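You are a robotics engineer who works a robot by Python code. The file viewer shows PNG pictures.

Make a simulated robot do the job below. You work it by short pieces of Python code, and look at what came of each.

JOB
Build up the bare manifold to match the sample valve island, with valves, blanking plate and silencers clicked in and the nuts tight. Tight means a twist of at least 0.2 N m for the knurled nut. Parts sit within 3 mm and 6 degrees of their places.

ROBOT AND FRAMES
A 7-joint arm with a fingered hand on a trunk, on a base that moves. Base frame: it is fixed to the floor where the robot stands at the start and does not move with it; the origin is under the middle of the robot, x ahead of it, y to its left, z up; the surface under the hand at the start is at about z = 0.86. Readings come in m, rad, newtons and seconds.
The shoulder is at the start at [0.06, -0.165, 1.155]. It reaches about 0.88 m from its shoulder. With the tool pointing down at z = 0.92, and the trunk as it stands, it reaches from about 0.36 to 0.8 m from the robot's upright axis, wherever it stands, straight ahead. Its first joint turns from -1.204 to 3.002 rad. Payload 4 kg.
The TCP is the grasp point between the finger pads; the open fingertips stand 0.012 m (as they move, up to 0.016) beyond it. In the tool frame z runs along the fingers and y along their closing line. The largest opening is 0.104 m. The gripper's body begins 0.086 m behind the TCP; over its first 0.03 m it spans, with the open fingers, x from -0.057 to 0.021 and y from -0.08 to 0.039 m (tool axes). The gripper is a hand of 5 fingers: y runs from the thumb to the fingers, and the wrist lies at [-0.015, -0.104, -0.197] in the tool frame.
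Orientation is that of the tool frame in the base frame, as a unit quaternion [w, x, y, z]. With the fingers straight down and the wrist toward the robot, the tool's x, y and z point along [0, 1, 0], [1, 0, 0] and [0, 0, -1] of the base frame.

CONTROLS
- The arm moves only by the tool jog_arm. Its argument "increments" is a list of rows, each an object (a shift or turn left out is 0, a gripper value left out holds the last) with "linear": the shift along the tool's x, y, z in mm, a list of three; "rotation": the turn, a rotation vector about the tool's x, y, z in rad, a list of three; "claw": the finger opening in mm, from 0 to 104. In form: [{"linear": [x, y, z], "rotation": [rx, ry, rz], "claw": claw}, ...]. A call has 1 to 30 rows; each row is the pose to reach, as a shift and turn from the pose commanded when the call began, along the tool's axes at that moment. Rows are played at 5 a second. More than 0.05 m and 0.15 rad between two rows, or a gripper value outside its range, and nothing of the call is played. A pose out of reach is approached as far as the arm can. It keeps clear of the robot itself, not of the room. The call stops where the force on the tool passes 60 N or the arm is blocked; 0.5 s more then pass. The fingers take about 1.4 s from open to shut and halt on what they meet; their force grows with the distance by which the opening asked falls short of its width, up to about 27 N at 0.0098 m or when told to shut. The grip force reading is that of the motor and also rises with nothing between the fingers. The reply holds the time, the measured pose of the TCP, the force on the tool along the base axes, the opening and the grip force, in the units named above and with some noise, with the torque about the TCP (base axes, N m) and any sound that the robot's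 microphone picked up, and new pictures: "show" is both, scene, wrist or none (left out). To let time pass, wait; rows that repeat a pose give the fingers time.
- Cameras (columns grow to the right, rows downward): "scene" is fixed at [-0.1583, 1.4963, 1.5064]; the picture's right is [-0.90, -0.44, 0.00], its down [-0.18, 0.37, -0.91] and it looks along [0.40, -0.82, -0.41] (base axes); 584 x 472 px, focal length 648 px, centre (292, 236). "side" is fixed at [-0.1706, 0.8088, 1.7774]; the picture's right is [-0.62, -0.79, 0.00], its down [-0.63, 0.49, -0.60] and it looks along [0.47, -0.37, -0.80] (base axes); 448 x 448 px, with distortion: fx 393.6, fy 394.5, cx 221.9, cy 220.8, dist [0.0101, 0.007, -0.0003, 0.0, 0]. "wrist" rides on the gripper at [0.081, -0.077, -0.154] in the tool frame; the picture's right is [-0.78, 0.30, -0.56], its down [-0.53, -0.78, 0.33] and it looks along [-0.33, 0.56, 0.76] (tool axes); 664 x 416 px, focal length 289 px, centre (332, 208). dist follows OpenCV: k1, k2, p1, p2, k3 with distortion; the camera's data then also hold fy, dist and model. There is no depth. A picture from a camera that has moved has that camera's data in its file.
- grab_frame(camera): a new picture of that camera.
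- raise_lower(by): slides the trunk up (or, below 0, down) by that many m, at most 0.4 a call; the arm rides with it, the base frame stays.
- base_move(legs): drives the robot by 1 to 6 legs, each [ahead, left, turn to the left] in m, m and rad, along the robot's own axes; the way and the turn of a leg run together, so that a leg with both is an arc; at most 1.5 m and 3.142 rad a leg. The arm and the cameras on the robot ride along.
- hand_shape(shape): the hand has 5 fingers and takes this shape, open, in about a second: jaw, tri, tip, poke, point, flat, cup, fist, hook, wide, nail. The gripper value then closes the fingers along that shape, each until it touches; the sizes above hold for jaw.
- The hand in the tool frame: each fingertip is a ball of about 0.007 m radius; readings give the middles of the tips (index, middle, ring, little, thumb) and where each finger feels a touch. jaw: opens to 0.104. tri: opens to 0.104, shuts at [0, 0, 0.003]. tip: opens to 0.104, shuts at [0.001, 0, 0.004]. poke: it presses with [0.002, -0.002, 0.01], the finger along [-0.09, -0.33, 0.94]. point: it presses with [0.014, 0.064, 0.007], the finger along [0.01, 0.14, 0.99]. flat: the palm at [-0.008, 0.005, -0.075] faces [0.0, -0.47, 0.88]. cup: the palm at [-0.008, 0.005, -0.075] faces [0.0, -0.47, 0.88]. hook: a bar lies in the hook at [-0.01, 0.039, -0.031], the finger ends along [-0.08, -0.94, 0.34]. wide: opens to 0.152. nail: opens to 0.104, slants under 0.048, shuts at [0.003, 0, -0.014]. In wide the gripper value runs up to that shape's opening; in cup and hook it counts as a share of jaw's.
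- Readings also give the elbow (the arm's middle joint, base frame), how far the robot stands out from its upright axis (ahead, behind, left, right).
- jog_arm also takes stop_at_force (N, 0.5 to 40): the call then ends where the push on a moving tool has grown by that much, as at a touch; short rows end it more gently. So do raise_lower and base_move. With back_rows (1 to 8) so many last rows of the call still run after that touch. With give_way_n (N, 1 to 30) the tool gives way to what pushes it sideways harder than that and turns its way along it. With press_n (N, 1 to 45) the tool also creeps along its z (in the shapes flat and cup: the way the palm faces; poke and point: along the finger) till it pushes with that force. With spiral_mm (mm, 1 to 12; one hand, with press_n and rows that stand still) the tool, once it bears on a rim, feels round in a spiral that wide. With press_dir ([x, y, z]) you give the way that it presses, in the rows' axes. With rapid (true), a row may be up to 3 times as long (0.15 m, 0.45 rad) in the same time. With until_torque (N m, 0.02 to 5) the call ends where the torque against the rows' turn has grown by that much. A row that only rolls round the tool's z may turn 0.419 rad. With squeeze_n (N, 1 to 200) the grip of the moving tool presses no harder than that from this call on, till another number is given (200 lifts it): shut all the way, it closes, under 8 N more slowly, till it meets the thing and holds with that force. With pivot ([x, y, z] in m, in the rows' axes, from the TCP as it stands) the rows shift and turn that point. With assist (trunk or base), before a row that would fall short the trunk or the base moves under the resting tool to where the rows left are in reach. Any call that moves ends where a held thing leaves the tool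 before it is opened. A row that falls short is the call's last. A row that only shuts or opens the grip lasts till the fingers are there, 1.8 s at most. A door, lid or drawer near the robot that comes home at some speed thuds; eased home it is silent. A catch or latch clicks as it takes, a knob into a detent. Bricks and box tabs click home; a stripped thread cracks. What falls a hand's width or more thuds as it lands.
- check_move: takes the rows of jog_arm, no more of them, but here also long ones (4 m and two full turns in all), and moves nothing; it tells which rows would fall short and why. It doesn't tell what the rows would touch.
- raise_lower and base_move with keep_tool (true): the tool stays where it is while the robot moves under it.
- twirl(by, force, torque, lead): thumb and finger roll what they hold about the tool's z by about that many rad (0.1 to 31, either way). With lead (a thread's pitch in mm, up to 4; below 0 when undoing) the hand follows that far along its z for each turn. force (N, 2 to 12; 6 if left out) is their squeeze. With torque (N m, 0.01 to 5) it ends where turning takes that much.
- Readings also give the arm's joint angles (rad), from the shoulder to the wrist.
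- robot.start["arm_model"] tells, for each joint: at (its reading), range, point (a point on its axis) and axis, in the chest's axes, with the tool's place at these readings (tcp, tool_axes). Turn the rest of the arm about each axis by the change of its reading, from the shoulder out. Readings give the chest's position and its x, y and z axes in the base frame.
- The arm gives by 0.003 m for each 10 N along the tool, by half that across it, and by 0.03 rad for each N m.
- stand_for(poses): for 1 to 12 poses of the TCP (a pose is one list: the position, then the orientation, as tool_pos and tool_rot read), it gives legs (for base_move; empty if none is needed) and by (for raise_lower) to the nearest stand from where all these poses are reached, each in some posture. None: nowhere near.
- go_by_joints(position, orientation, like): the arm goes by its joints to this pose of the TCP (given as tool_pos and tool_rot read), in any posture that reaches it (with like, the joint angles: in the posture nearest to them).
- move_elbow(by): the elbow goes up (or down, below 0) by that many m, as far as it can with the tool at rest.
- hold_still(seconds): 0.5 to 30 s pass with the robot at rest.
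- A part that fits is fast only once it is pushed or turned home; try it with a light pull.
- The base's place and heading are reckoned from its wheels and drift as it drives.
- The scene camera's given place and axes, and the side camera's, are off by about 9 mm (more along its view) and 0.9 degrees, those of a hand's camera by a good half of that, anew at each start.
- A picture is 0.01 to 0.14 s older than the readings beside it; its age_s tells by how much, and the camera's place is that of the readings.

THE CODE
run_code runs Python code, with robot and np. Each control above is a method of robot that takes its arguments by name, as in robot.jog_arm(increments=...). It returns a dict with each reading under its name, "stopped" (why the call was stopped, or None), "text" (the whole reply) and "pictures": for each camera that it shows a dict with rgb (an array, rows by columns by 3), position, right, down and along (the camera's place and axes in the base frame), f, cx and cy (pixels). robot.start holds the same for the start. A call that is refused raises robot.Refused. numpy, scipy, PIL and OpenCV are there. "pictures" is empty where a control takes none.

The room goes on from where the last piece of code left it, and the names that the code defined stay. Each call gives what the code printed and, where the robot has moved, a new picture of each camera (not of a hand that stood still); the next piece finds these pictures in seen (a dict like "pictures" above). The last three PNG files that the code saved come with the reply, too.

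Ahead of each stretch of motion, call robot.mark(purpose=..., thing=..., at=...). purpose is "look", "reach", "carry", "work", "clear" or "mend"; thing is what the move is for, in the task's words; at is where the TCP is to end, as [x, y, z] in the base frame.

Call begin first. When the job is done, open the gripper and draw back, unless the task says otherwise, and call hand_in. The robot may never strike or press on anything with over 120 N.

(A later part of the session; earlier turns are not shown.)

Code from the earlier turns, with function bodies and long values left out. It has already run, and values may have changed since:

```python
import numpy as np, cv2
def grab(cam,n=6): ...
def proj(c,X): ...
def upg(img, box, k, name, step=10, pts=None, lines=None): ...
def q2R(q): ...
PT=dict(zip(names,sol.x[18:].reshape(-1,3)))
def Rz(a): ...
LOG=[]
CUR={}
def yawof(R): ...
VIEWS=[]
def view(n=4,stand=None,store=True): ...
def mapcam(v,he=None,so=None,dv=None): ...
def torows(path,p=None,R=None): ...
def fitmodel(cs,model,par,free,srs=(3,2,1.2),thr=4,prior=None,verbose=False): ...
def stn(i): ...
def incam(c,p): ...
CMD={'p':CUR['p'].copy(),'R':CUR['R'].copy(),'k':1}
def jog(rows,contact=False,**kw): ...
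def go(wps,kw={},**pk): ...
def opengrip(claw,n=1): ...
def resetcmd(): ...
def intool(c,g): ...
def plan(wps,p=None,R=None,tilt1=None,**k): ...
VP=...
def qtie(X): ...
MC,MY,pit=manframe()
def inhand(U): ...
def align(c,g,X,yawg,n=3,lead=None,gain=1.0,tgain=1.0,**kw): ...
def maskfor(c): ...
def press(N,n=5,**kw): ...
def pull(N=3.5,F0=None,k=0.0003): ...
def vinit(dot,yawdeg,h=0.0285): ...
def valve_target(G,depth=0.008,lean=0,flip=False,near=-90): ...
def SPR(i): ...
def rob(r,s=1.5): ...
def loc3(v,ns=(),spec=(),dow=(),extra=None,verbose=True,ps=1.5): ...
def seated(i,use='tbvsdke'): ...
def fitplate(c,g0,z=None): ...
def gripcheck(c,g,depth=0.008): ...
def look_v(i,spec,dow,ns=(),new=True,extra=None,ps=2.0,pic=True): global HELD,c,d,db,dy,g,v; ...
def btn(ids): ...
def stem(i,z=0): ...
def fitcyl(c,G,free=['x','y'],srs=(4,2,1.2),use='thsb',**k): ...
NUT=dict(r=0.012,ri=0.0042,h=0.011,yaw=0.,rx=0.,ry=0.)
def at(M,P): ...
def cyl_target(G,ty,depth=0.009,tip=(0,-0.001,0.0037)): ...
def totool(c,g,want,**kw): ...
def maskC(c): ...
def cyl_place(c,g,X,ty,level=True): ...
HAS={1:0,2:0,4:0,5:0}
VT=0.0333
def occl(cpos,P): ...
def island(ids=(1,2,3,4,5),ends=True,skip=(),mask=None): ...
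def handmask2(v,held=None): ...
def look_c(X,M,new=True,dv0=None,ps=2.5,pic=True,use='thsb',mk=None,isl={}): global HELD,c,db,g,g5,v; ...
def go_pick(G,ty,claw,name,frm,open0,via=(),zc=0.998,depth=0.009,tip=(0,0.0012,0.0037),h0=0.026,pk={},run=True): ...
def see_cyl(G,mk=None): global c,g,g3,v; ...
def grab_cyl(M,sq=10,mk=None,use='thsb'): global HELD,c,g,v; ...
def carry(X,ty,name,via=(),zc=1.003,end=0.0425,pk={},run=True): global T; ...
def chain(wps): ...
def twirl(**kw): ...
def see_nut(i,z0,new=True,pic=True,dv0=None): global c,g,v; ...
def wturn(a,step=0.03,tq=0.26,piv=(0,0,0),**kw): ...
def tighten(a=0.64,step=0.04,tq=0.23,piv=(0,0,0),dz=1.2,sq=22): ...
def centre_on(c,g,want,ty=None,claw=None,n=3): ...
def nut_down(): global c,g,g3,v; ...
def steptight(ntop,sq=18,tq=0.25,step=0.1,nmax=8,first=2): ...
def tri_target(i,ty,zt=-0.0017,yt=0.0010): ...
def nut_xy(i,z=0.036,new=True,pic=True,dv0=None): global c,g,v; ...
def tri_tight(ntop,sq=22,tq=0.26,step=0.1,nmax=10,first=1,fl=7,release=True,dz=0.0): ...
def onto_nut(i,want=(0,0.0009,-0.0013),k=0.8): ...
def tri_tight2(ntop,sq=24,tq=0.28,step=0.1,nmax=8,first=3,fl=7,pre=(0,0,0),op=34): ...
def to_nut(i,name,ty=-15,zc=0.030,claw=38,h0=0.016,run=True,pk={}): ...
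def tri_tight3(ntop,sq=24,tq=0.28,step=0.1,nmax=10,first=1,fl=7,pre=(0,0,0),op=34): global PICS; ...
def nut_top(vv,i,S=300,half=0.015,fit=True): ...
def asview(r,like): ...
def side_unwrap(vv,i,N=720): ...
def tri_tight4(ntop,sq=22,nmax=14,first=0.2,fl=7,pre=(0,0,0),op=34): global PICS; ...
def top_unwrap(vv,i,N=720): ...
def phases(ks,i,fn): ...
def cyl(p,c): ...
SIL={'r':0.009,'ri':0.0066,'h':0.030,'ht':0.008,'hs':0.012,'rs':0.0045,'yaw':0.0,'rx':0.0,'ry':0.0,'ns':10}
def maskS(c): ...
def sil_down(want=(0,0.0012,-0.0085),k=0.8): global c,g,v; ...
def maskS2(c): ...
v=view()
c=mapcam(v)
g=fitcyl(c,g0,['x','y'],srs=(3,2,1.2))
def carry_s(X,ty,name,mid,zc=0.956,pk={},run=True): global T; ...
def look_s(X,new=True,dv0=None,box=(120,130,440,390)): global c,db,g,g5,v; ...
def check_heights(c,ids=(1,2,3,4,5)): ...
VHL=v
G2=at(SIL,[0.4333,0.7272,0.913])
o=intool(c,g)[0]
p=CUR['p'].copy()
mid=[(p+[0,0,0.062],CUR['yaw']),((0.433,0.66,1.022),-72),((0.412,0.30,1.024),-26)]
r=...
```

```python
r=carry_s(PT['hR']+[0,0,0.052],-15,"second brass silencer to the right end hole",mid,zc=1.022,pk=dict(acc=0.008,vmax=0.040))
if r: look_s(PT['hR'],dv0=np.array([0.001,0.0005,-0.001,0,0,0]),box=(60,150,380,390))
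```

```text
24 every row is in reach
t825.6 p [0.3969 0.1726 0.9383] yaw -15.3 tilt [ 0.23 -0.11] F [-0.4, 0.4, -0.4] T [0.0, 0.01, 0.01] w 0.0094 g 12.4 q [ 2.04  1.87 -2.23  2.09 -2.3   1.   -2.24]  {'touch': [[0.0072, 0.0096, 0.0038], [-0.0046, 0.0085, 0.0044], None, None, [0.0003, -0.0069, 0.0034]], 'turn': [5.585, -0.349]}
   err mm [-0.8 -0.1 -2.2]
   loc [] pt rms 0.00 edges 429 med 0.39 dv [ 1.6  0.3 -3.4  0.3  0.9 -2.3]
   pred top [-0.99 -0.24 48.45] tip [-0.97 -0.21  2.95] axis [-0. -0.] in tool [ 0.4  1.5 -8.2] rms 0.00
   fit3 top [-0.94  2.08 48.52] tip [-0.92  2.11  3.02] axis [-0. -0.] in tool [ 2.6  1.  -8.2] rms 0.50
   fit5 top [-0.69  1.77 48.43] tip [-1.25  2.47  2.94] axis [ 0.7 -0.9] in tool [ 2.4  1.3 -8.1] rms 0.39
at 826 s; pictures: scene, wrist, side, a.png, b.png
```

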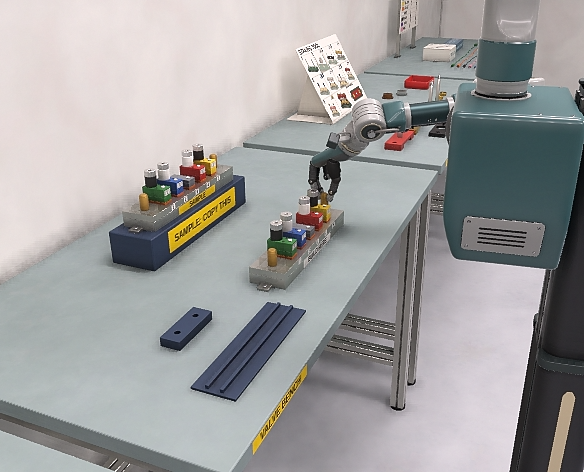

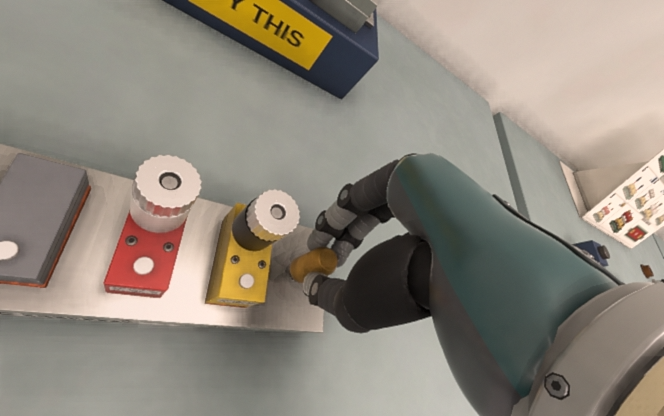

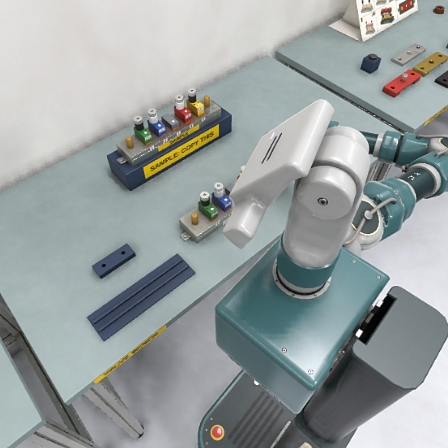

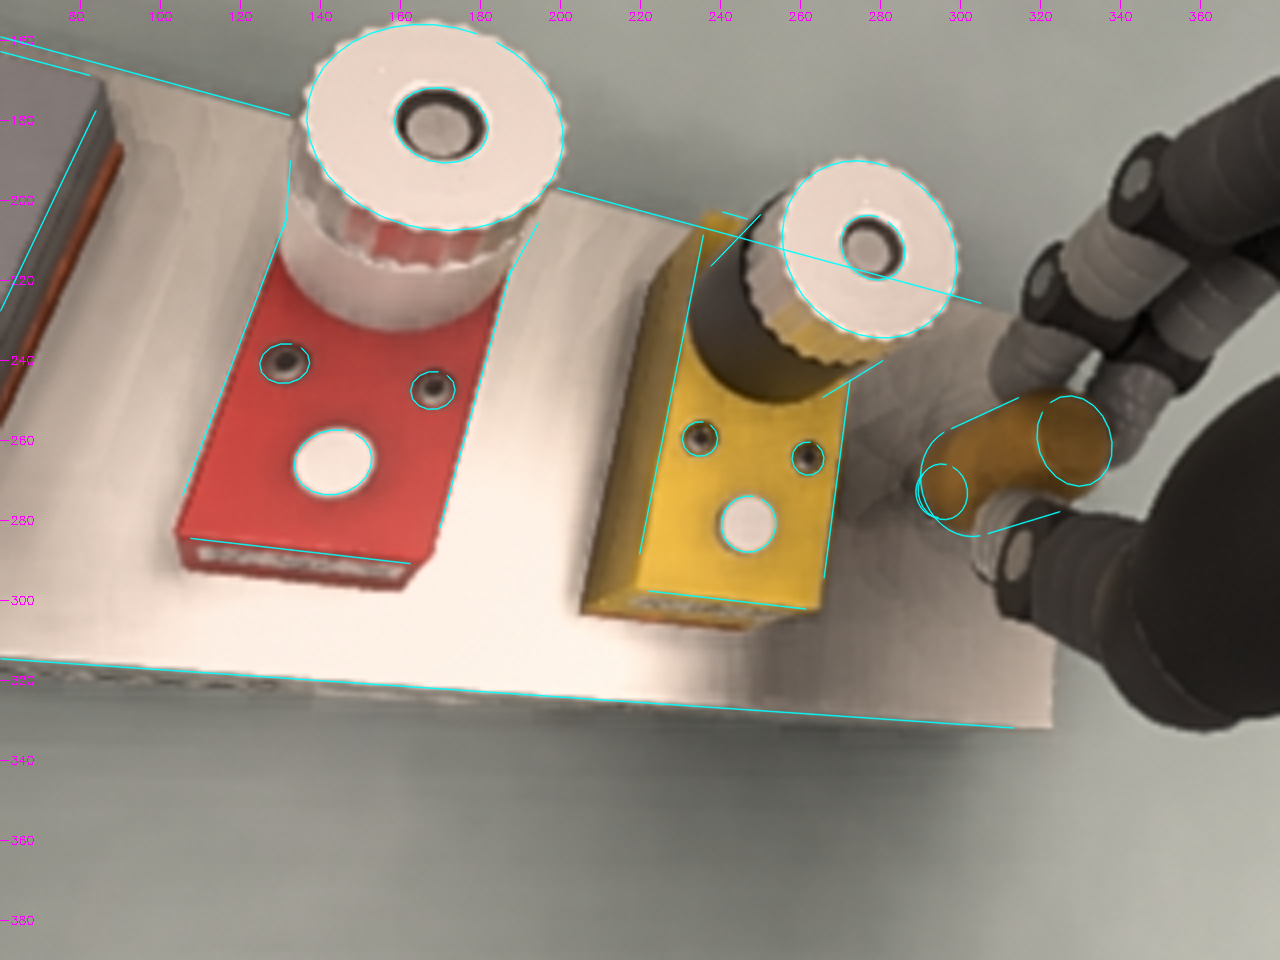

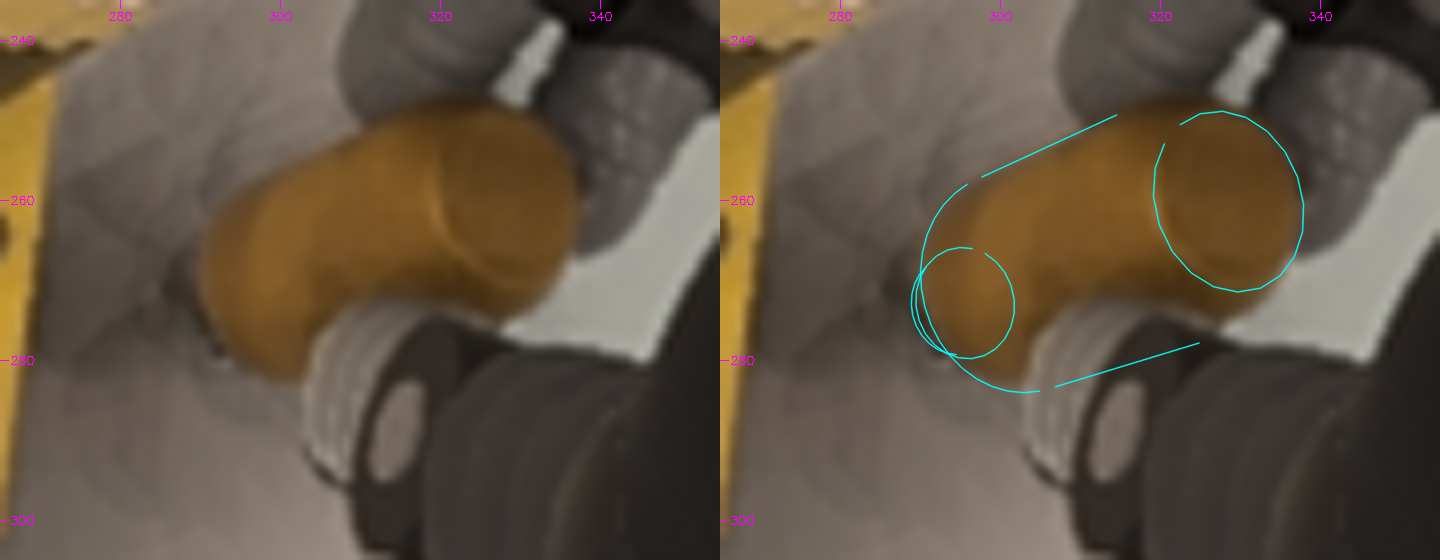

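```python
check_heights(c);VHR=v
HELD=incam(c,g)
R=CUR['R'];a=CUR['p'].copy()
dx,dy=0.9,-1.8
rows=[{'linear':[float(x) for x in R.T@np.array(d)]} for d in [(dx*0.7,dy*0.7,-0.2),(dx,dy,-0.8),(dx,dy,-2.0)]+[(dx,dy,-z) for z in (3.5,5.2,7.2,9.7,12.2,14.2,16.2,18.2)]]
r=jog(rows,stop_at_force=2.5);print(np.round((CUR['p']-a)*1000,1))
look_s(PT['hR'],box=(60,150,380,390))
```

```text
st3 valve dz 0.19 (n 49 rms 0.95) free [ 0.5   0.49 -1.24]
st4 valve dz 0.68 (n 90 rms 0.67) free [ 0.5  -0.08 -1.05] | nut top 36.24 rms 0.57
st5 valve dz 0.04 (n 96 rms 0.33) free [ 0.22 -0.48 -1.41] | nut top 35.73 rms 0.56
t828.4 p [0.3972 0.1697 0.9231] yaw -15.3 tilt [ 0.21 -0.27] F [-2.0, -1.1, -1.1] T [0.0, -0.03, 0.0] w 0.011 g 12.2 q [ 1.93  1.83 -2.2   2.07 -2.33  0.93 -2.18] STOP:stopped in row 11: the force on the tool changed by as much as was asked; the commanded pose now lies on the row's line, as far along as the tool got {'touch': [[0.0064, 0.0093, 0.0035], [-0.0033, 0.0082, 0.006], None, None, [0.0013, -0.0083, 0.0035]], 'turn': [5.585, -0.349], 'heard': 'snap'}
[  0.3  -2.9 -15.2]
   loc [] pt rms 0.00 edges 410 med 0.42 dv [-0.6  0.7 -1.8 -0.4  1.2 -6.2]
   pred top [-0.27 -0.62 33.51] tip [ -0.3   -0.71 -11.99] axis [0.  0.1] in tool [ 2.6  1.  -8.2] rms 0.00
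   fit3 top [-0.71 -0.79 33.43] tip [ -0.75  -0.88 -12.07] axis [0.  0.1] in tool [ 2.4  0.6 -8.2] rms 0.52
   fit5 top [-0.72 -0.83 33.4 ] tip [ -0.66  -0.74 -12.1 ] axis [-0.1 -0.1] in tool [ 2.3  0.6 -8.1] rms 0.40
at 828 s; pictures: scene, wrist, side, a.png, b.png
```

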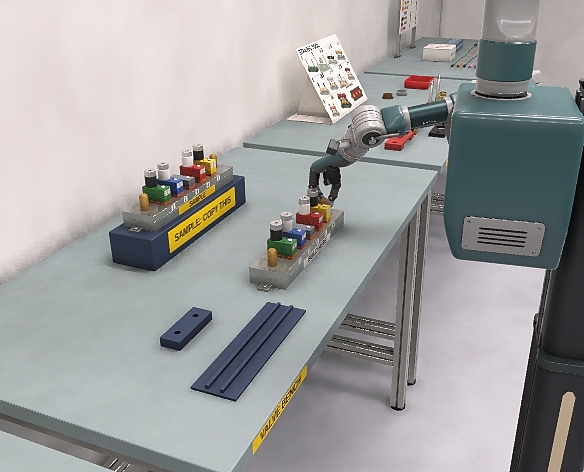

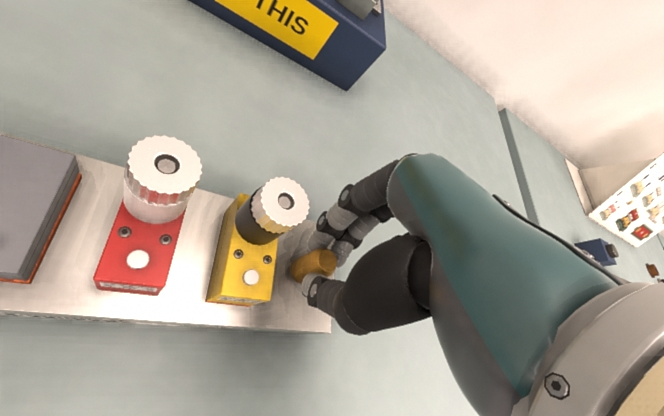

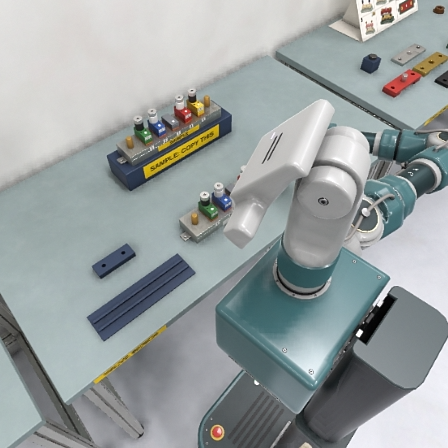

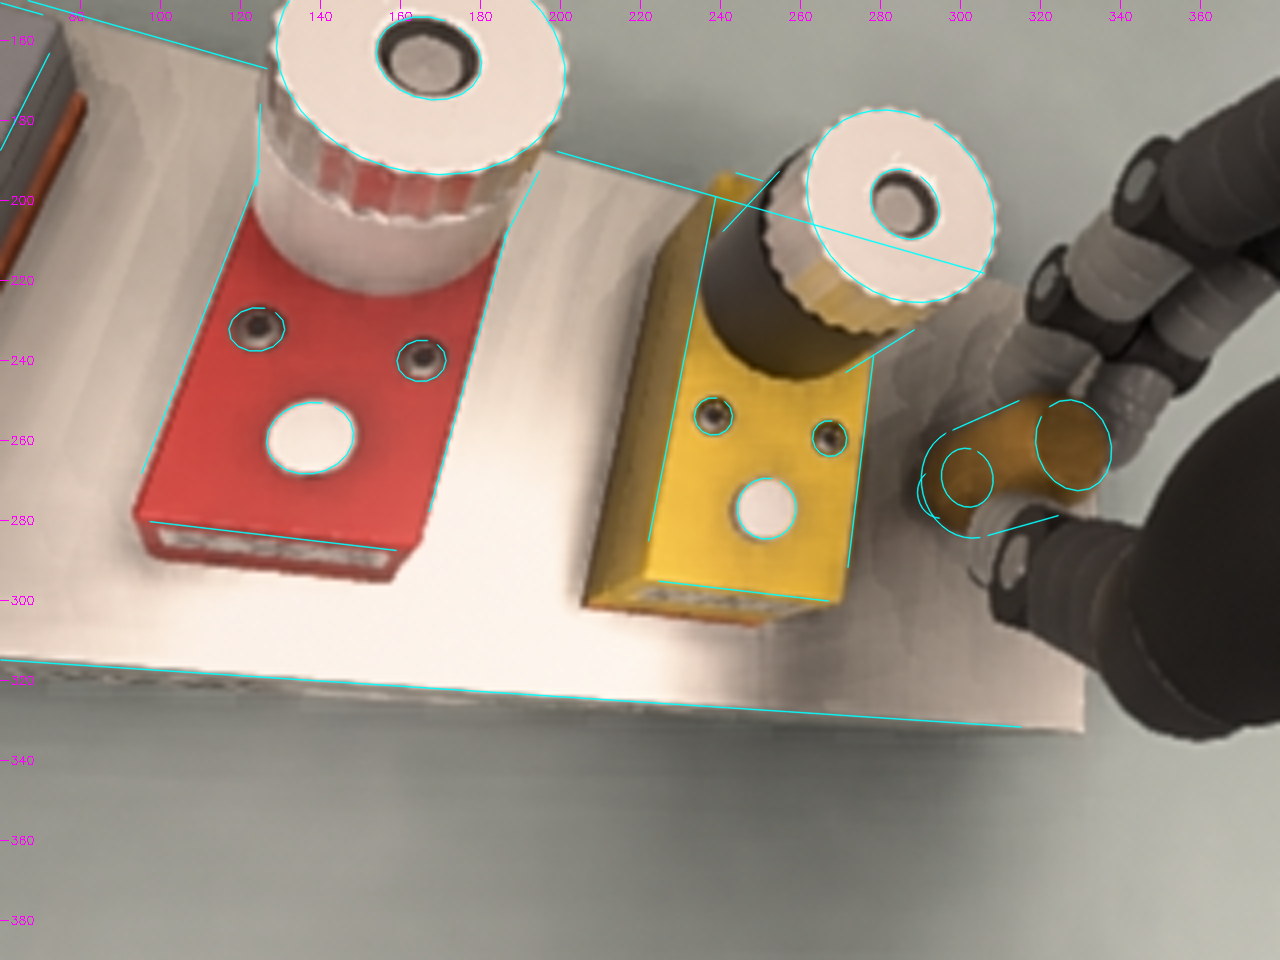

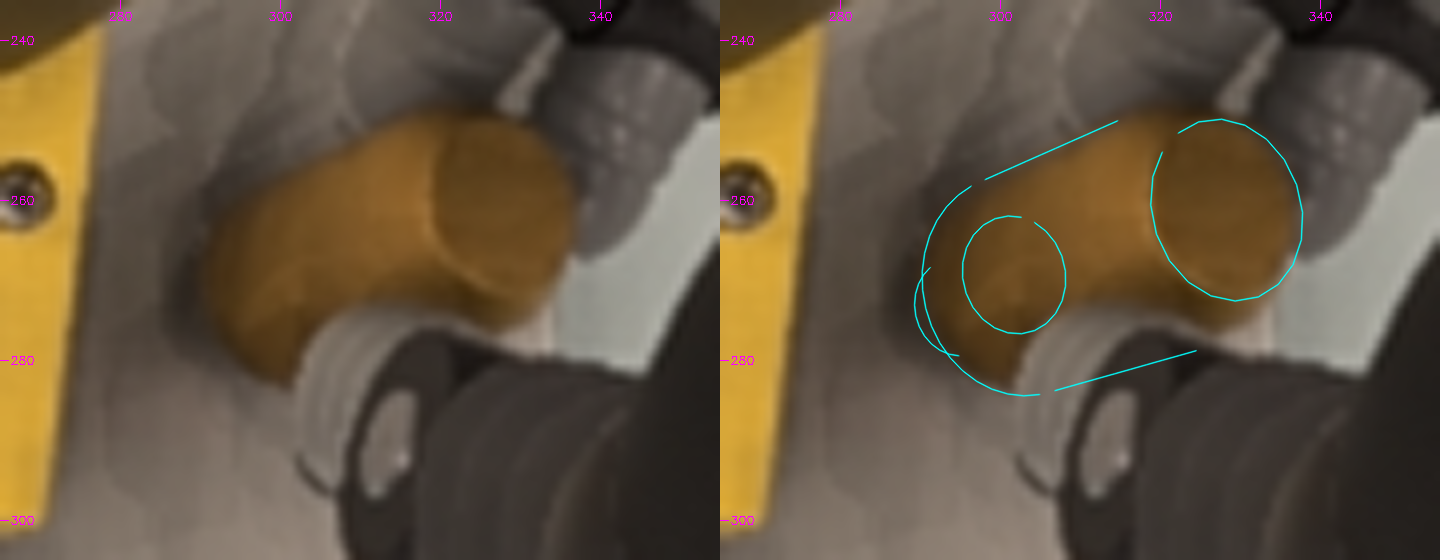

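```python
robot.mark(purpose="work",thing="brass silencer in the right end hole (press home, light pull)",at=[float(x) for x in CUR['p']])
r=press(8,n=4)
r=pull(4,k=0.00054)
look_s(PT['hR'],box=(60,150,380,390))
check_heights(c)
```

```text
t829.4 p [0.3975 0.1696 0.9219] yaw -15.3 tilt [ 0.62 -0.25] F [-2.3, -3.1, 8.5] T [-0.04, -0.03, -0.03] w 0.0109 g 12.4 q [ 1.93  1.83 -2.21  2.07 -2.34  0.92 -2.17]  {'mean force': [-1.78, -2.61, 6.1], 'touch': [[0.006, 0.0091, 0.0028], [-0.0053, 0.0082, 0.0059], None, None, [0.0011, -0.0081, 0.003]], 'turn': [5.585, -0.349]}
    ['mean force: [-1.78, -2.61, 6.1]', 'fingertips: [[0.0081, 0.013, 0.0036], [-0.0085, 0.0106, 0.0032], [-0.0248, -0.004, -0.0663], [-0.037, -0.0053, -0.071], [0.0016, -0.0134, 0.0027]]']
t830.3 p [0.3973 0.1698 0.923 ] yaw -15.5 tilt [ 0.23 -0.11] F [-1.7, -2.9, -3.2] T [-0.05, -0.01, 0.0] w 0.0108 g 11.6 q [ 1.88  1.82 -2.17  2.07 -2.33  0.92 -2.16]  {'mean force': [-1.7, -2.03, -3.5], 'touch': [[0.0061, 0.0088, 0.0043], [-0.0051, 0.0084, 0.0051], None, None, [0.0008, -0.0077, 0.0036]], 'turn': [5.585, -0.349]}
   pull: rose 1.1 mm, Fz -3.5
   loc [] pt rms 0.00 edges 411 med 0.40 dv [-0.6  0.6 -1.9 -0.6  1.8 -6.5]
   pred top [-0.31 -0.42 33.66] tip [ -0.4   -0.49 -11.84] axis [0.1 0.1] in tool [ 2.6  1.  -8.2] rms 0.00
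   fit3 top [-0.69 -0.66 33.49] tip [ -0.77  -0.72 -12.01] axis [0.1 0.1] in tool [ 2.3  0.7 -8.1] rms 0.43
   fit5 top [-0.71 -0.65 33.49] tip [ -0.79  -0.77 -12.01] axis [0.1 0.2] in tool [ 2.3  0.6 -8.1] rms 0.49
st4 valve dz 0.48 (n 89 rms 0.77) free [ 0.61 -0.09 -1.26] | nut top 36.27 rms 0.64
st5 valve dz -0.02 (n 96 rms 0.39) free [ 0.24 -0.48 -1.39] | nut top 35.74 rms 0.62
at 830 s; pictures: scene, wrist, side, a.png, b.png
```

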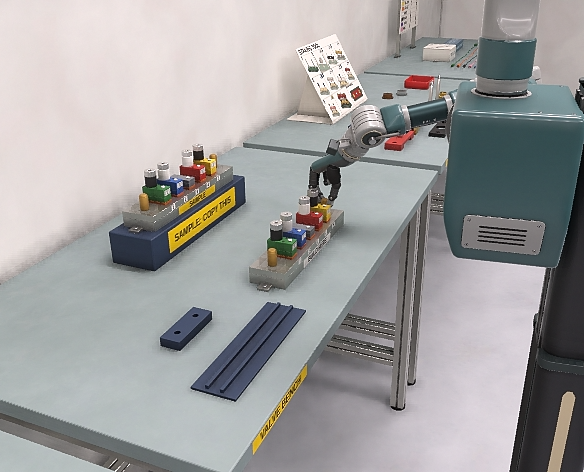

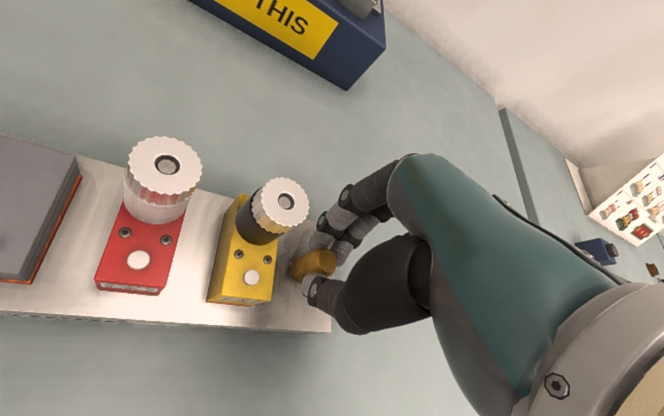

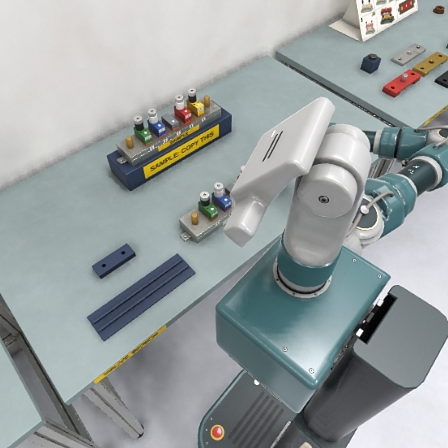

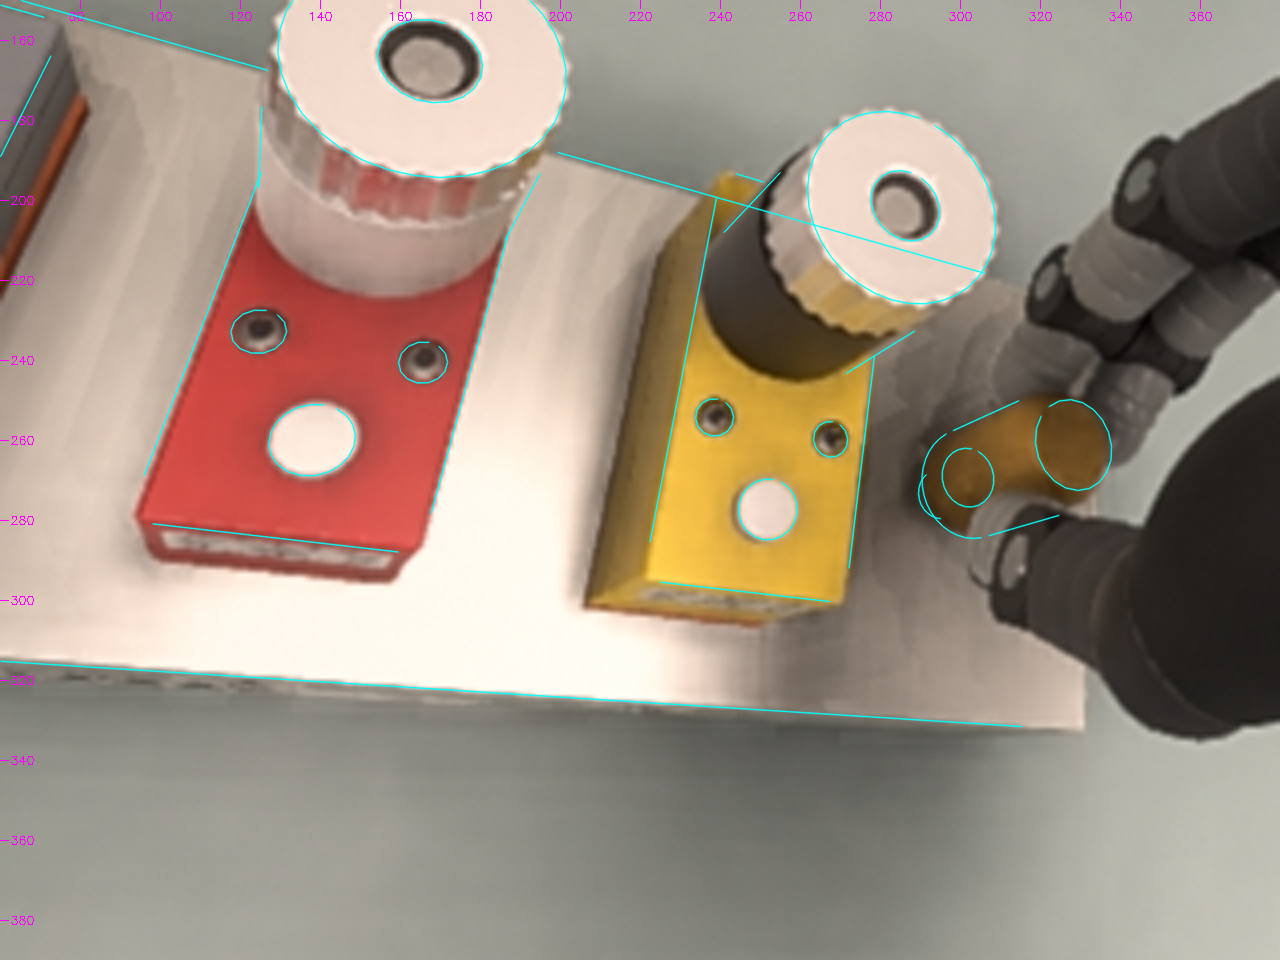

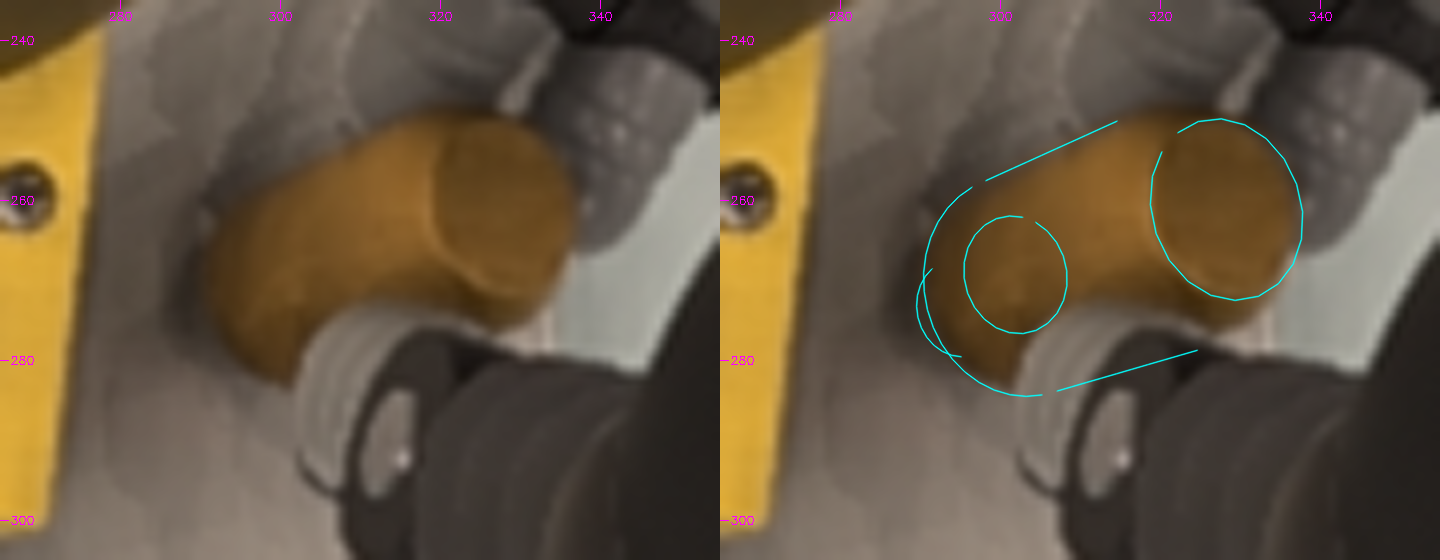

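```python
def joint(i,ks,what='valve'):
    cs_=[];Ls={}
    for vv in ks:
        cc=mapcam(vv,dv=vv.get('dv'));u=proj(cc,(stn(i)+[0,0,0.03])[None])[0]
        if not(0<u[0]<650 and 0<u[1]<410): continue
        m=handmask2(vv,[]);cc['mask']=m
        if what=='valve':
            L=island(ids=(i,),ends=False,skip=(i,),mask=m)(cc);n0=len(island(ids=(),ends=False,mask=m)(cc));L=L[n0:]
        else:
            u=proj(cc,stem(i,0.036)[None])[0]
            if not(30<u[0]<640 and 30<u[1]<385): continue
            L=cyl(dict(at(NUT,stem(i,0.036)),_use='th'),cc)
        if L: cs_.append(cc);Ls[id(cc)]=L
    def mdl(p,c_): return [(P+[p['x'],p['y'],p['z']],T_,w) for P,T_,w in Ls[id(c_)]]
    b=fitmodel(cs_,mdl,dict(x=0,y=0,z=0),['x','y','z'],srs=(3,2,1.2))
    print('st%d %s views %d n %d rms %.2f offset'%(i,what,len(cs_),b['_n'],b['_rms']),np.round([b[k]*1000 for k in 'xyz'],2),'sd',np.round([b['_sd'][k]*1000 for k in 'xyz'],2))
n=len(VIEWS);iL=[k for k in range(n) if VIEWS[k] is VHL][0];print(iL,n)
ks=[VIEWS[k] for k in (159,160,161,162,163,iL,iL+1,iL+2,n-3,n-2,n-1)]
for i in (1,2,3,4,5):
    try: joint(i,ks)
    except Exception as e: print(i,e)
for i in (4,5): joint(i,ks,'nut')
print('earlier, before the nut:');joint(4,[VIEWS[k] for k in range(100,150) if 'dv' in VIEWS[k]][::2])
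print([(round(L['time'],1),L['heard']) for L in LOG if L.get('heard')])
```

```text
184 193
1 need at least one array to concatenate
2 need at least one array to concatenate
3 need at least one array to concatenate
4 need at least one array to concatenate
5 need at least one array to concatenate
Traceback (most recent call last):
  File "code257", line 22, in <module>
    for i in (4,5): joint(i,ks,'nut')
                    ~~~~~^^^^^^^^^^^^
  File "code257", line 6, in joint
    m=handmask2(vv,[]);cc['mask']=m
  File "code141", line 38, in handmask2
    cv2.fillConvexPoly(m,cv2.convexHull(np.concatenate(held).astype(np.int32)),1)
                                        ~~~~~~~~~~~~~~^^^^^^
ValueError: need at least one array to concatenate
at 830 s; pictures: none, as the robot has not moved
```

```python
_hm=handmask2
def joint(i,ks,what='valve'):
    cs_=[];Ls={}
    for vv in ks:
        cc=mapcam(vv,dv=vv.get('dv'));u=proj(cc,(stn(i)+[0,0,0.03])[None])[0]
        if not(0<u[0]<650 and 0<u[1]<410): continue
        m=handmask2(vv,[np.array([[325.,262],[330,262],[328,268]])]);cc['mask']=m
        if what=='valve':
            L=island(ids=(i,),ends=False,skip=(i,),mask=m)(cc);n0=len(island(ids=(),ends=False,mask=m)(cc));L=L[n0:]
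        else:
            u=proj(cc,stem(i,0.036)[None])[0]
            if not(30<u[0]<640 and 30<u[1]<385): continue
            L=cyl(dict(at(NUT,stem(i,0.036)),_use='th'),cc)
        if L: cs_.append(cc);Ls[id(cc)]=L
    def mdl(p,c_): return [(P+[p['x'],p['y'],p['z']],T_,w) for P,T_,w in Ls[id(c_)]]
    b=fitmodel(cs_,mdl,dict(x=0,y=0,z=0),['x','y','z'],srs=(3,2,1.2))
    print('st%d %s views %d n %d rms %.2f offset'%(i,what,len(cs_),b['_n'],b['_rms']),np.round([b[k]*1000 for k in 'xyz'],2),'sd',np.round([b['_sd'][k]*1000 for k in 'xyz'],2))
ks=[VIEWS[k] for k in (159,160,161,162,163,167,iL,iL+1,iL+2,n-3,n-2,n-1)]
for i in (1,2,3,4,5):
    try: joint(i,ks)
    except Exception as e: print(i,e)
for i in (1,2,4,5): joint(i,ks,'nut')
print('earlier, before the nut:')
try: joint(4,[VIEWS[k] for k in range(100,150) if 'dv' in VIEWS[k]][::2])
except Exception as e: print(e)
print([(round(L['time'],1),L['heard']) for L in LOG if L.get('heard')])
```

```text
st1 valve views 4 n 166 rms 0.46 offset [-0.28  0.08 -0.13] sd [0.06 0.04 0.14]
st2 valve views 7 n 457 rms 0.57 offset [0.01 0.12 0.45] sd [0.03 0.02 0.06]
st3 valve views 8 n 560 rms 0.46 offset [-0.11 -0.03  0.04] sd [0.02 0.02 0.04]
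st4 valve views 9 n 680 rms 0.56 offset [ 0.14 -0.12  0.14] sd [0.02 0.02 0.04]
st5 valve views 7 n 463 rms 0.42 offset [-0.09 -0.12 -0.13] sd [0.03 0.04 0.13]
st1 nut views 4 n 202 rms 0.33 offset [-0.03  0.08 -0.12] sd [0.1  0.03 0.14]
st2 nut views 5 n 249 rms 0.29 offset [ 0.07 -0.    0.05] sd [0.03 0.02 0.05]
st4 nut views 9 n 378 rms 0.54 offset [-0.02  0.04  0.07] sd [0.02 0.02 0.05]
st5 nut views 9 n 167 rms 0.50 offset [-0.94  0.58  1.56] sd [0.12 0.09 0.22]
earlier, before the nut:
st4 valve views 16 n 1124 rms 0.43 offset [-0.02 -0.17  0.09] sd [0.02 0.01 0.05]
[(128.7, 'snap'), (149.0, 'snap'), (170.7, 'snap'), (193.2, 'snap'), (215.0, 'snap'), (402.1, 'pop'), (406.4, 'snap'), (808.1, 'snap'), (828.4, 'snap')]
at 830 s; pictures: none, as the robot has not moved
```

```python
print('blue before the push');joint(2,[VIEWS[k] for k in (150,152,154,156,158,159,160,164,165)]);joint(2,[VIEWS[k] for k in (150,152,154,156,158,159,160,164,165)],'nut')
print('blue after');joint(2,[VIEWS[k] for k in (167,iL,iL+1,iL+2)]);joint(2,[VIEWS[k] for k in (167,iL,iL+1,iL+2)],'nut')
# same kind of view (yaw about -160..180) from before the nuts
old=[k for k in range(60,140) if 'dv' in VIEWS[k] and abs(abs(yawof(VIEWS[k]['tR']))-170)<16 and 0.3<VIEWS[k]['tp'][1]<0.46 and 0.36<VIEWS[k]['tp'][0]<0.44]
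print([(k,np.round(VIEWS[k]['tp'],3).tolist(),round(yawof(VIEWS[k]['tR']))) for k in old])
vv=VIEWS[iL];cc=mapcam(vv,dv=vv['dv'])
def base_lines(i,zs):
    out=[]
    for z in zs:
        P=np.array([stn(i)+Rz(MY)@[x,y,z] for x,y in ((VP['L']/2 if 'L' in VP else 0.028,-0.015),(0.028,0.015),(-0.028,0.015))]);out.append(P)
    return out
print(VP,VT)
upg(np.clip((vv['avg']/255)**0.75*255,0,255).astype(np.uint8),(40,60,260,280),6,'a.png',step=20)
```

```text
blue before the push
st2 valve views 9 n 693 rms 0.49 offset [-0.01 -0.02  0.04] sd [0.02 0.01 0.09]
st2 nut views 8 n 338 rms 0.57 offset [ 0.02  0.03 -0.21] sd [0.02 0.02 0.09]
blue after
st2 valve views 4 n 289 rms 0.62 offset [-0.21 -0.29 -0.03] sd [0.06 0.06 0.12]
st2 nut views 4 n 194 rms 0.29 offset [-0.21 -0.17 -0.35] sd [0.09 0.06 0.13]
[(60, [0.391, 0.319, 0.928], -177), (61, [0.392, 0.32, 0.916], -177), (62, [0.391, 0.319, 0.917], -177), (63, [0.391, 0.319, 0.917], -177), (64, [0.391, 0.319, 0.918], -177), (76, [0.388, 0.372, 0.944], -178), (77, [0.388, 0.368, 0.942], -177), (78, [0.388, 0.369, 0.93], -178), (79, [0.388, 0.369, 0.93], -177), (83, [0.385, 0.414, 0.939], -178), (84, [0.386, 0.417, 0.938], -178), (85, [0.387, 0.418, 0.926], -178), (86, [0.386, 0.418, 0.925], -178), (90, [0.406, 0.368, 0.993], 160), (91, [0.404, 0.37, 0.978], 160), (92, [0.403, 0.37, 0.951], 160), (108, [0.402, 0.421, 0.998], 160), (109, [0.4, 0.419, 0.952], 160), (110, [0.375, 0.414, 0.997], 161), (115, [0.4, 0.37, 0.986], 173), (116, [0.402, 0.37, 0.981], 173), (117, [0.401, 0.37, 0.972], 173), (118, [0.402, 0.371, 0.972], 173), (120, [0.402, 0.369, 0.968], 170), (125, [0.404, 0.368, 0.985], 172), (126, [0.402, 0.37, 0.979], 172), (127, [0.402, 0.369, 0.983], 172), (128, [0.402, 0.372, 0.965], 172), (129, [0.397, 0.368, 0.962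], 157), (130, [0.408, 0.369, 0.967], 169), (131, [0.403, 0.368, 0.966], 169), (132, [0.402, 0.37, 0.965], 169), (133, [0.402, 0.37, 0.966], -170), (134, [0.403, 0.368, 0.966], -170)]
{'x1': 0.029, 'x0': -0.027, 'w': 0.013, 'h': 0.0285, 'sx': np.float64(-0.006005678384324696), 'sy': np.float64(0.008012450641816425), 'sr': np.float64(0.002458639181159995), 'dx': np.float64(-0.01709902557476204), 'dh': np.float64(0.0029530473154889183), 'dr': np.float64(0.0038174942933627744), 'kx': np.float64(0.01295726700564566), 'kr': 0.0048} 0.0333
at 830 s; pictures: a.png
```

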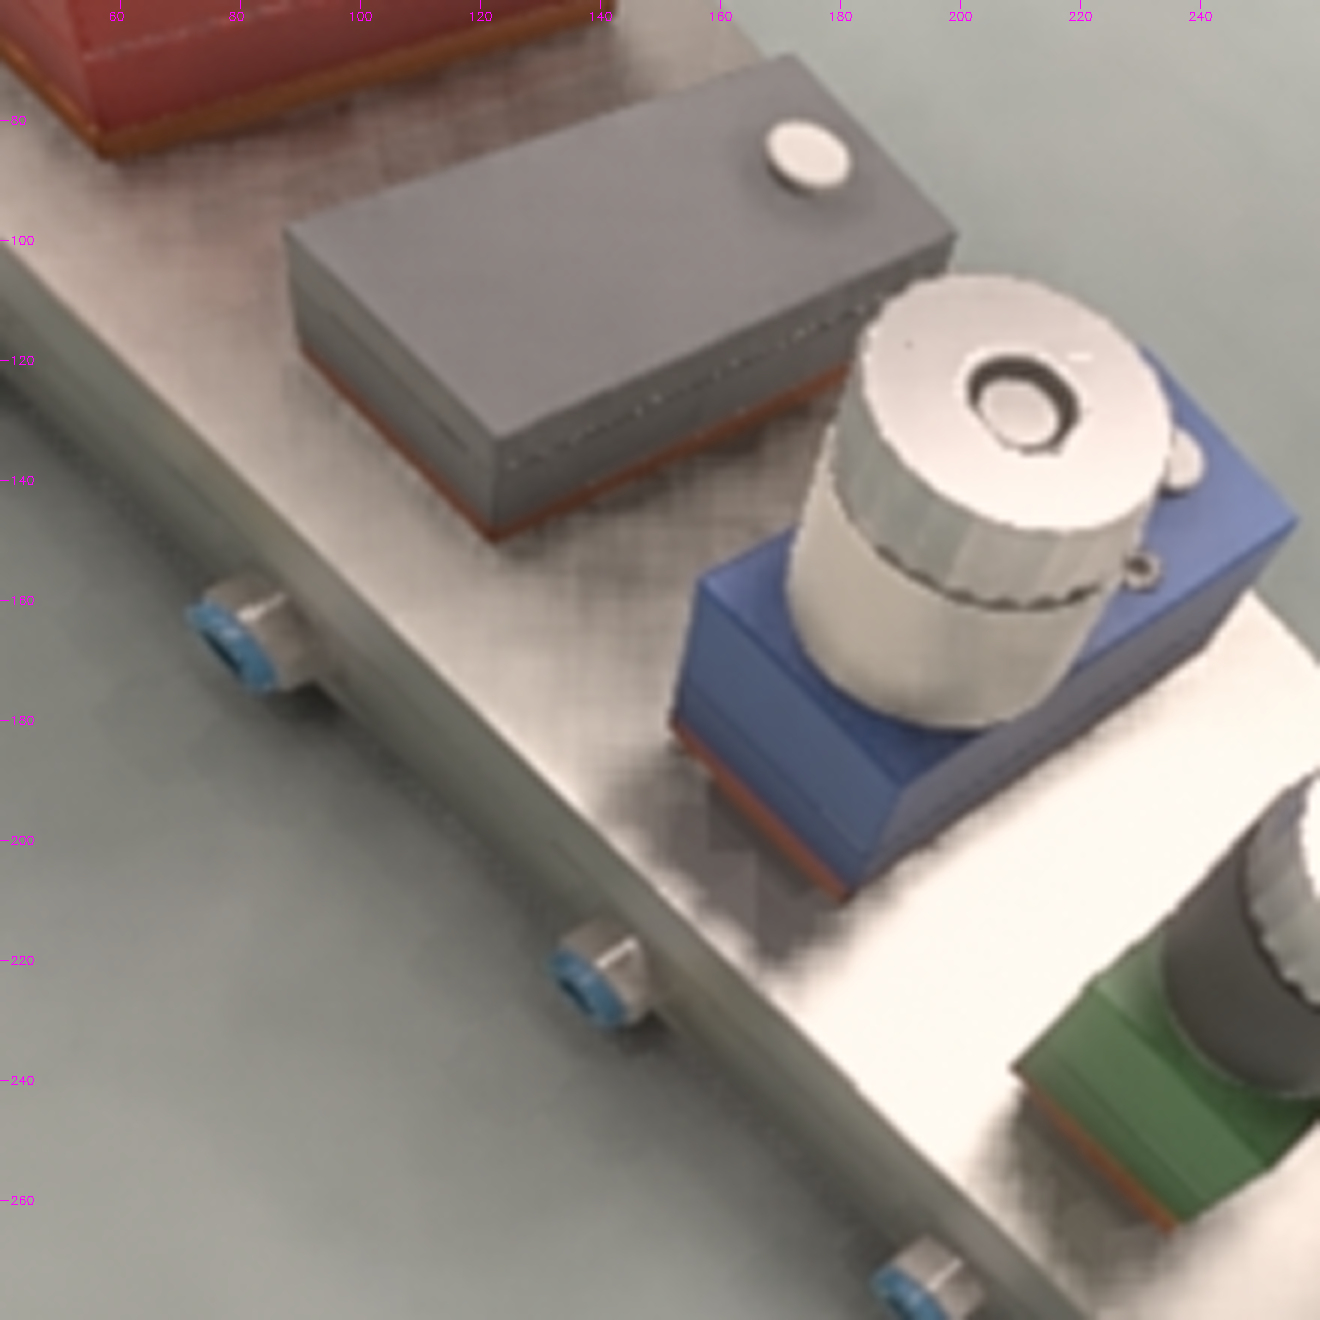

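```python
import copy
def relz(k,i=2,has=None):
    global HAS
    H0=dict(HAS)
    if has: HAS.update(has)
    vv=dict(VIEWS[k]);vv['dv']=VIEWS[k]['dv'].copy()
    m=handmask2(vv,[np.array([[300.,250],[340,250],[340,285],[300,285]])])
    cc=loc3(vv,(),(),(),island(ids=[j for j in(1,2,3,4,5) if j!=i],mask=m),ps=2.5,verbose=False);cc['mask']=m
    L=island(ids=(i,),ends=False,skip=(i,),mask=m)(cc);n0=len(island(ids=(),ends=False,mask=m)(cc));L=L[n0:]
    mdl=lambda p,c_:[(P+[p['x'],p['y'],p['z']],T_,w) for P,T_,w in L]
    a=fitmodel(cc,mdl,dict(x=0,y=0,z=0),['z'],srs=(3,2,1.2)) if L else {'z':np.nan,'_n':0}
    cc['mask']=maskC(cc);q=fitcyl(cc,at(NUT,stem(i,0.036)),['z'],srs=(3,2,1.2),use='thb')
    print(k,np.round(vv['tp'],3),round(yawof(vv['tR'])),'valve dz %.2f (n %d)  nut top %.2f (rms %.2f)'%(a['z']*1000,a['_n'],(q['z']-stem(i)[2])*1000,q['_rms']))
    HAS.update(H0)
print('old, around the pop')
for k in range(120,135):
    if 'dv' in VIEWS[k]:
        try: relz(k,has={1:1,4:1,5:1})
        except Exception as e: print(k,e)
print('before the push')
for k in (152,158,159,164): relz(k,has={1:1})
print('after the push')
relz(167,has={1:1})
for k in (iL,iL+1,iL+2): relz(k)
for L in LOG:
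    if 385<L.get('time',0)<425: print(round(L['time'],1),L['tool_pos'],round(yawof(q2R(L['tool_rot']))),L['force'],L.get('heard'))
```

```text
old, around the pop
120 [0.402 0.369 0.968] 170 valve dz 0.73 (n 53)  nut top 36.09 (rms 0.38)
123 [0.406 0.367 0.981] 141 valve dz 1.58 (n 92)  nut top 38.10 (rms 1.11)
124 [0.406 0.367 0.981] 141 valve dz 1.58 (n 92)  nut top 38.11 (rms 1.11)
125 [0.404 0.368 0.985] 172 valve dz 1.56 (n 69)  nut top 37.11 (rms 0.93)
126 [0.402 0.37  0.979] 172 valve dz 0.51 (n 69)  nut top 36.46 (rms 0.84)
127 [0.402 0.369 0.983] 172 valve dz 0.40 (n 69)  nut top 36.22 (rms 0.66)
128 [0.402 0.372 0.965] 172 valve dz 0.59 (n 50)  nut top 36.23 (rms 0.49)
129 [0.397 0.368 0.962] 157 valve dz 0.26 (n 43)  nut top 36.25 (rms 0.46)
130 [0.408 0.369 0.967] 169 valve dz 0.53 (n 51)  nut top 36.06 (rms 0.42)
131 [0.403 0.368 0.966] 169 valve dz 0.59 (n 45)  nut top 36.19 (rms 0.50)
132 [0.402 0.37  0.965] 169 valve dz 0.64 (n 53)  nut top 36.19 (rms 0.47)
133 [0.402 0.37  0.966] -170 valve dz 2.42 (n 26)  nut top 36.39 (rms 0.46)
134 [0.403 0.368 0.966] -170 valve dz 2.47 (n 27)  nut top 36.44 (rms 0.47)
before the push
152 [0.406 0.268 0.972] -15 valve dz -0.46 (n 89)  nut top 35.46 (rms 0.67)
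158 [0.406 0.27  0.965] -15 valve dz -0.35 (n 88)  nut top 35.33 (rms 0.68)
159 [0.407 0.27  0.966] -48 valve dz -1.78 (n 75)  nut top 33.54 (rms 0.71)
164 [0.401 0.368 0.981] -15 valve dz 0.33 (n 77)  nut top 35.94 (rms 0.80)
after the push
167 [0.436 0.36  0.996] -44 valve dz 1.08 (n 94)  nut top 35.41 (rms 1.39)
184 [0.388 0.468 0.939] -160 valve dz 0.47 (n 69)  nut top 35.93 (rms 0.26)
185 [0.385 0.466 0.922] -160 valve dz 0.44 (n 65)  nut top 35.97 (rms 0.31)
186 [0.386 0.466 0.922] -160 valve dz 0.46 (n 62)  nut top 36.02 (rms 0.28)
387.8 [0.4098, 0.366, 0.9673] 112 [-0.2, 1.6, 0.1] None
390.1 [0.4022, 0.3689, 0.9676] 170 [0.5, -0.8, -0.1] None
392.2 [0.4029, 0.3693, 0.9669] 170 [0.8, 1.3, 0.0] None
395.0 [0.4027, 0.3695, 0.9665] 149 [1.4, -0.5, 1.1] None
397.1 [0.3954, 0.3742, 0.9658] 142 [-12.5, 2.0, -3.1] None
402.1 [0.4059, 0.3673, 0.9813] 141 [-0.2, 0.0, -0.1] pop
404.9 [0.4044, 0.3685, 0.9846] 172 [0.6, 0.8, 0.2] None
406.4 [0.402, 0.3685, 0.9792] 172 [-0.9, -0.1, 2.1] snap
407.9 [0.402, 0.3703, 0.9789] 172 [-1.5, 1.2, 12.0] None
410.5 [0.4019, 0.369, 0.9832] 172 [0.0, -1.0, 0.7] None
411.9 [0.4018, 0.3715, 0.9652] 172 [0.1, 0.6, -0.5] None
413.4 [0.4031, 0.3718, 0.9652] 172 [1.0, 1.2, -0.4] None
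415.5 [0.3945, 0.366, 0.9633] 157 [-11.2, -0.1, -0.1] None
417.4 [0.3966, 0.3679, 0.962] 157 [-0.1, -1.4, -0.6] None
418.8 [0.4075, 0.3692, 0.9668] 169 [0.3, 0.2, 0.1] None
419.7 [0.4028, 0.3681, 0.9655] 169 [1.0, 0.2, -0.3] None
420.2 [0.4022, 0.3695, 0.9654] 169 [-0.1, 0.1, -0.4] None
at 830 s; pictures: none, as the robot has not moved
```

```python
p=CUR['p'].copy();E=np.array([0.37,0.165,1.07])
resetcmd()
wps=[(p+[0,0,0.085],CUR['yaw'],34),(E,-22,70)]
path=plan(wps,p=CMD['p'],R=CMD['R'],claw0=32,acc=0.011);t=robot.check_move(increments=torows(path,CMD['p'],CMD['R']))['text'].split('\n')[0];print(len(path),t)
if 'every row' in t:
    robot.mark(purpose="clear",thing="brass silencer in the right end hole; hand clear of the island",at=[float(x) for x in E])
    opengrip(32);resetcmd()
    r=go(wps,acc=0.011)
    v=view();v['dv']=np.array([0.001,0.0005,-0.002,0,0,0])
    m=handmask2(v,[np.array([[325.,262],[330,262],[328,268]])])
    c=loc3(v,(),(),(),island(mask=m),ps=2.5);c['mask']=m
    check_heights(c)
    for k in('hL','hR'):
        u=proj(c,PT[k][None])[0]
        if 10<u[0]<650 and 10<u[1]<400:
            q=fitcyl(c,at(SIL,PT[k]+[0,0,0.033]),['z'],srs=(3,2,1.2));print(k,'silencer top above manifold %.1f'%((q['z']-PT[k][2])*1000),'rms %.2f'%q['_rms'])
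    upg(c['rgb'],(0,0,420,416),3,'a.png',step=40)
    S_=grab('scene',6);upg(S_['rgb'],(100,130,360,310),6,'b.png',step=40)
    D_=grab('side',6);upg(D_['rgb'],(95,75,295,255),7,'c.png',step=40)
```

```text
8 every row is in reach
t832.9 p [0.3969 0.169  0.9246] yaw -15.4 tilt [ 0.23 -0.11] F [-0.3, 0.3, 0.4] T [0.04, -0.01, 0.01] w 0.0312 g 0.0 q [ 1.88  1.83 -2.17  2.07 -2.33  0.91 -2.16]  {'mean force': [-0.54, -0.28, -0.53], 'turn': [5.585, -0.349]}
t835.0 p [0.3715 0.1665 1.0704] yaw -21.6 tilt [0.09 0.06] F [0.5, 0.5, -0.5] T [0.02, 0.02, 0.0] w 0.072 g 0.1 q [ 2.01  1.9  -1.78  2.2  -2.05  1.39 -2.29]  {'turn': [1.047, -0.524]}
   err mm [1.5 1.5 0.4]
   loc [] pt rms 0.00 edges 510 med 0.26 dv [ 0.9  0.2 -1.4 -0.3 -1.7 -2.4]
st3 valve dz 0.38 (n 84 rms 0.40) free [ 0.16  0.01 -0.03]
st4 valve dz 0.39 (n 91 rms 0.35) free [ 0.26 -0.1  -0.89] | nut top 35.99 rms 0.35
st5 valve dz 0.42 (n 94 rms 0.40) free [ 0.11 -0.35 -1.18] | nut top 35.84 rms 0.28
hR silencer top above manifold 36.6 rms 1.04
at 835 s; pictures: scene, wrist, side, a.png, b.png, c.png
```

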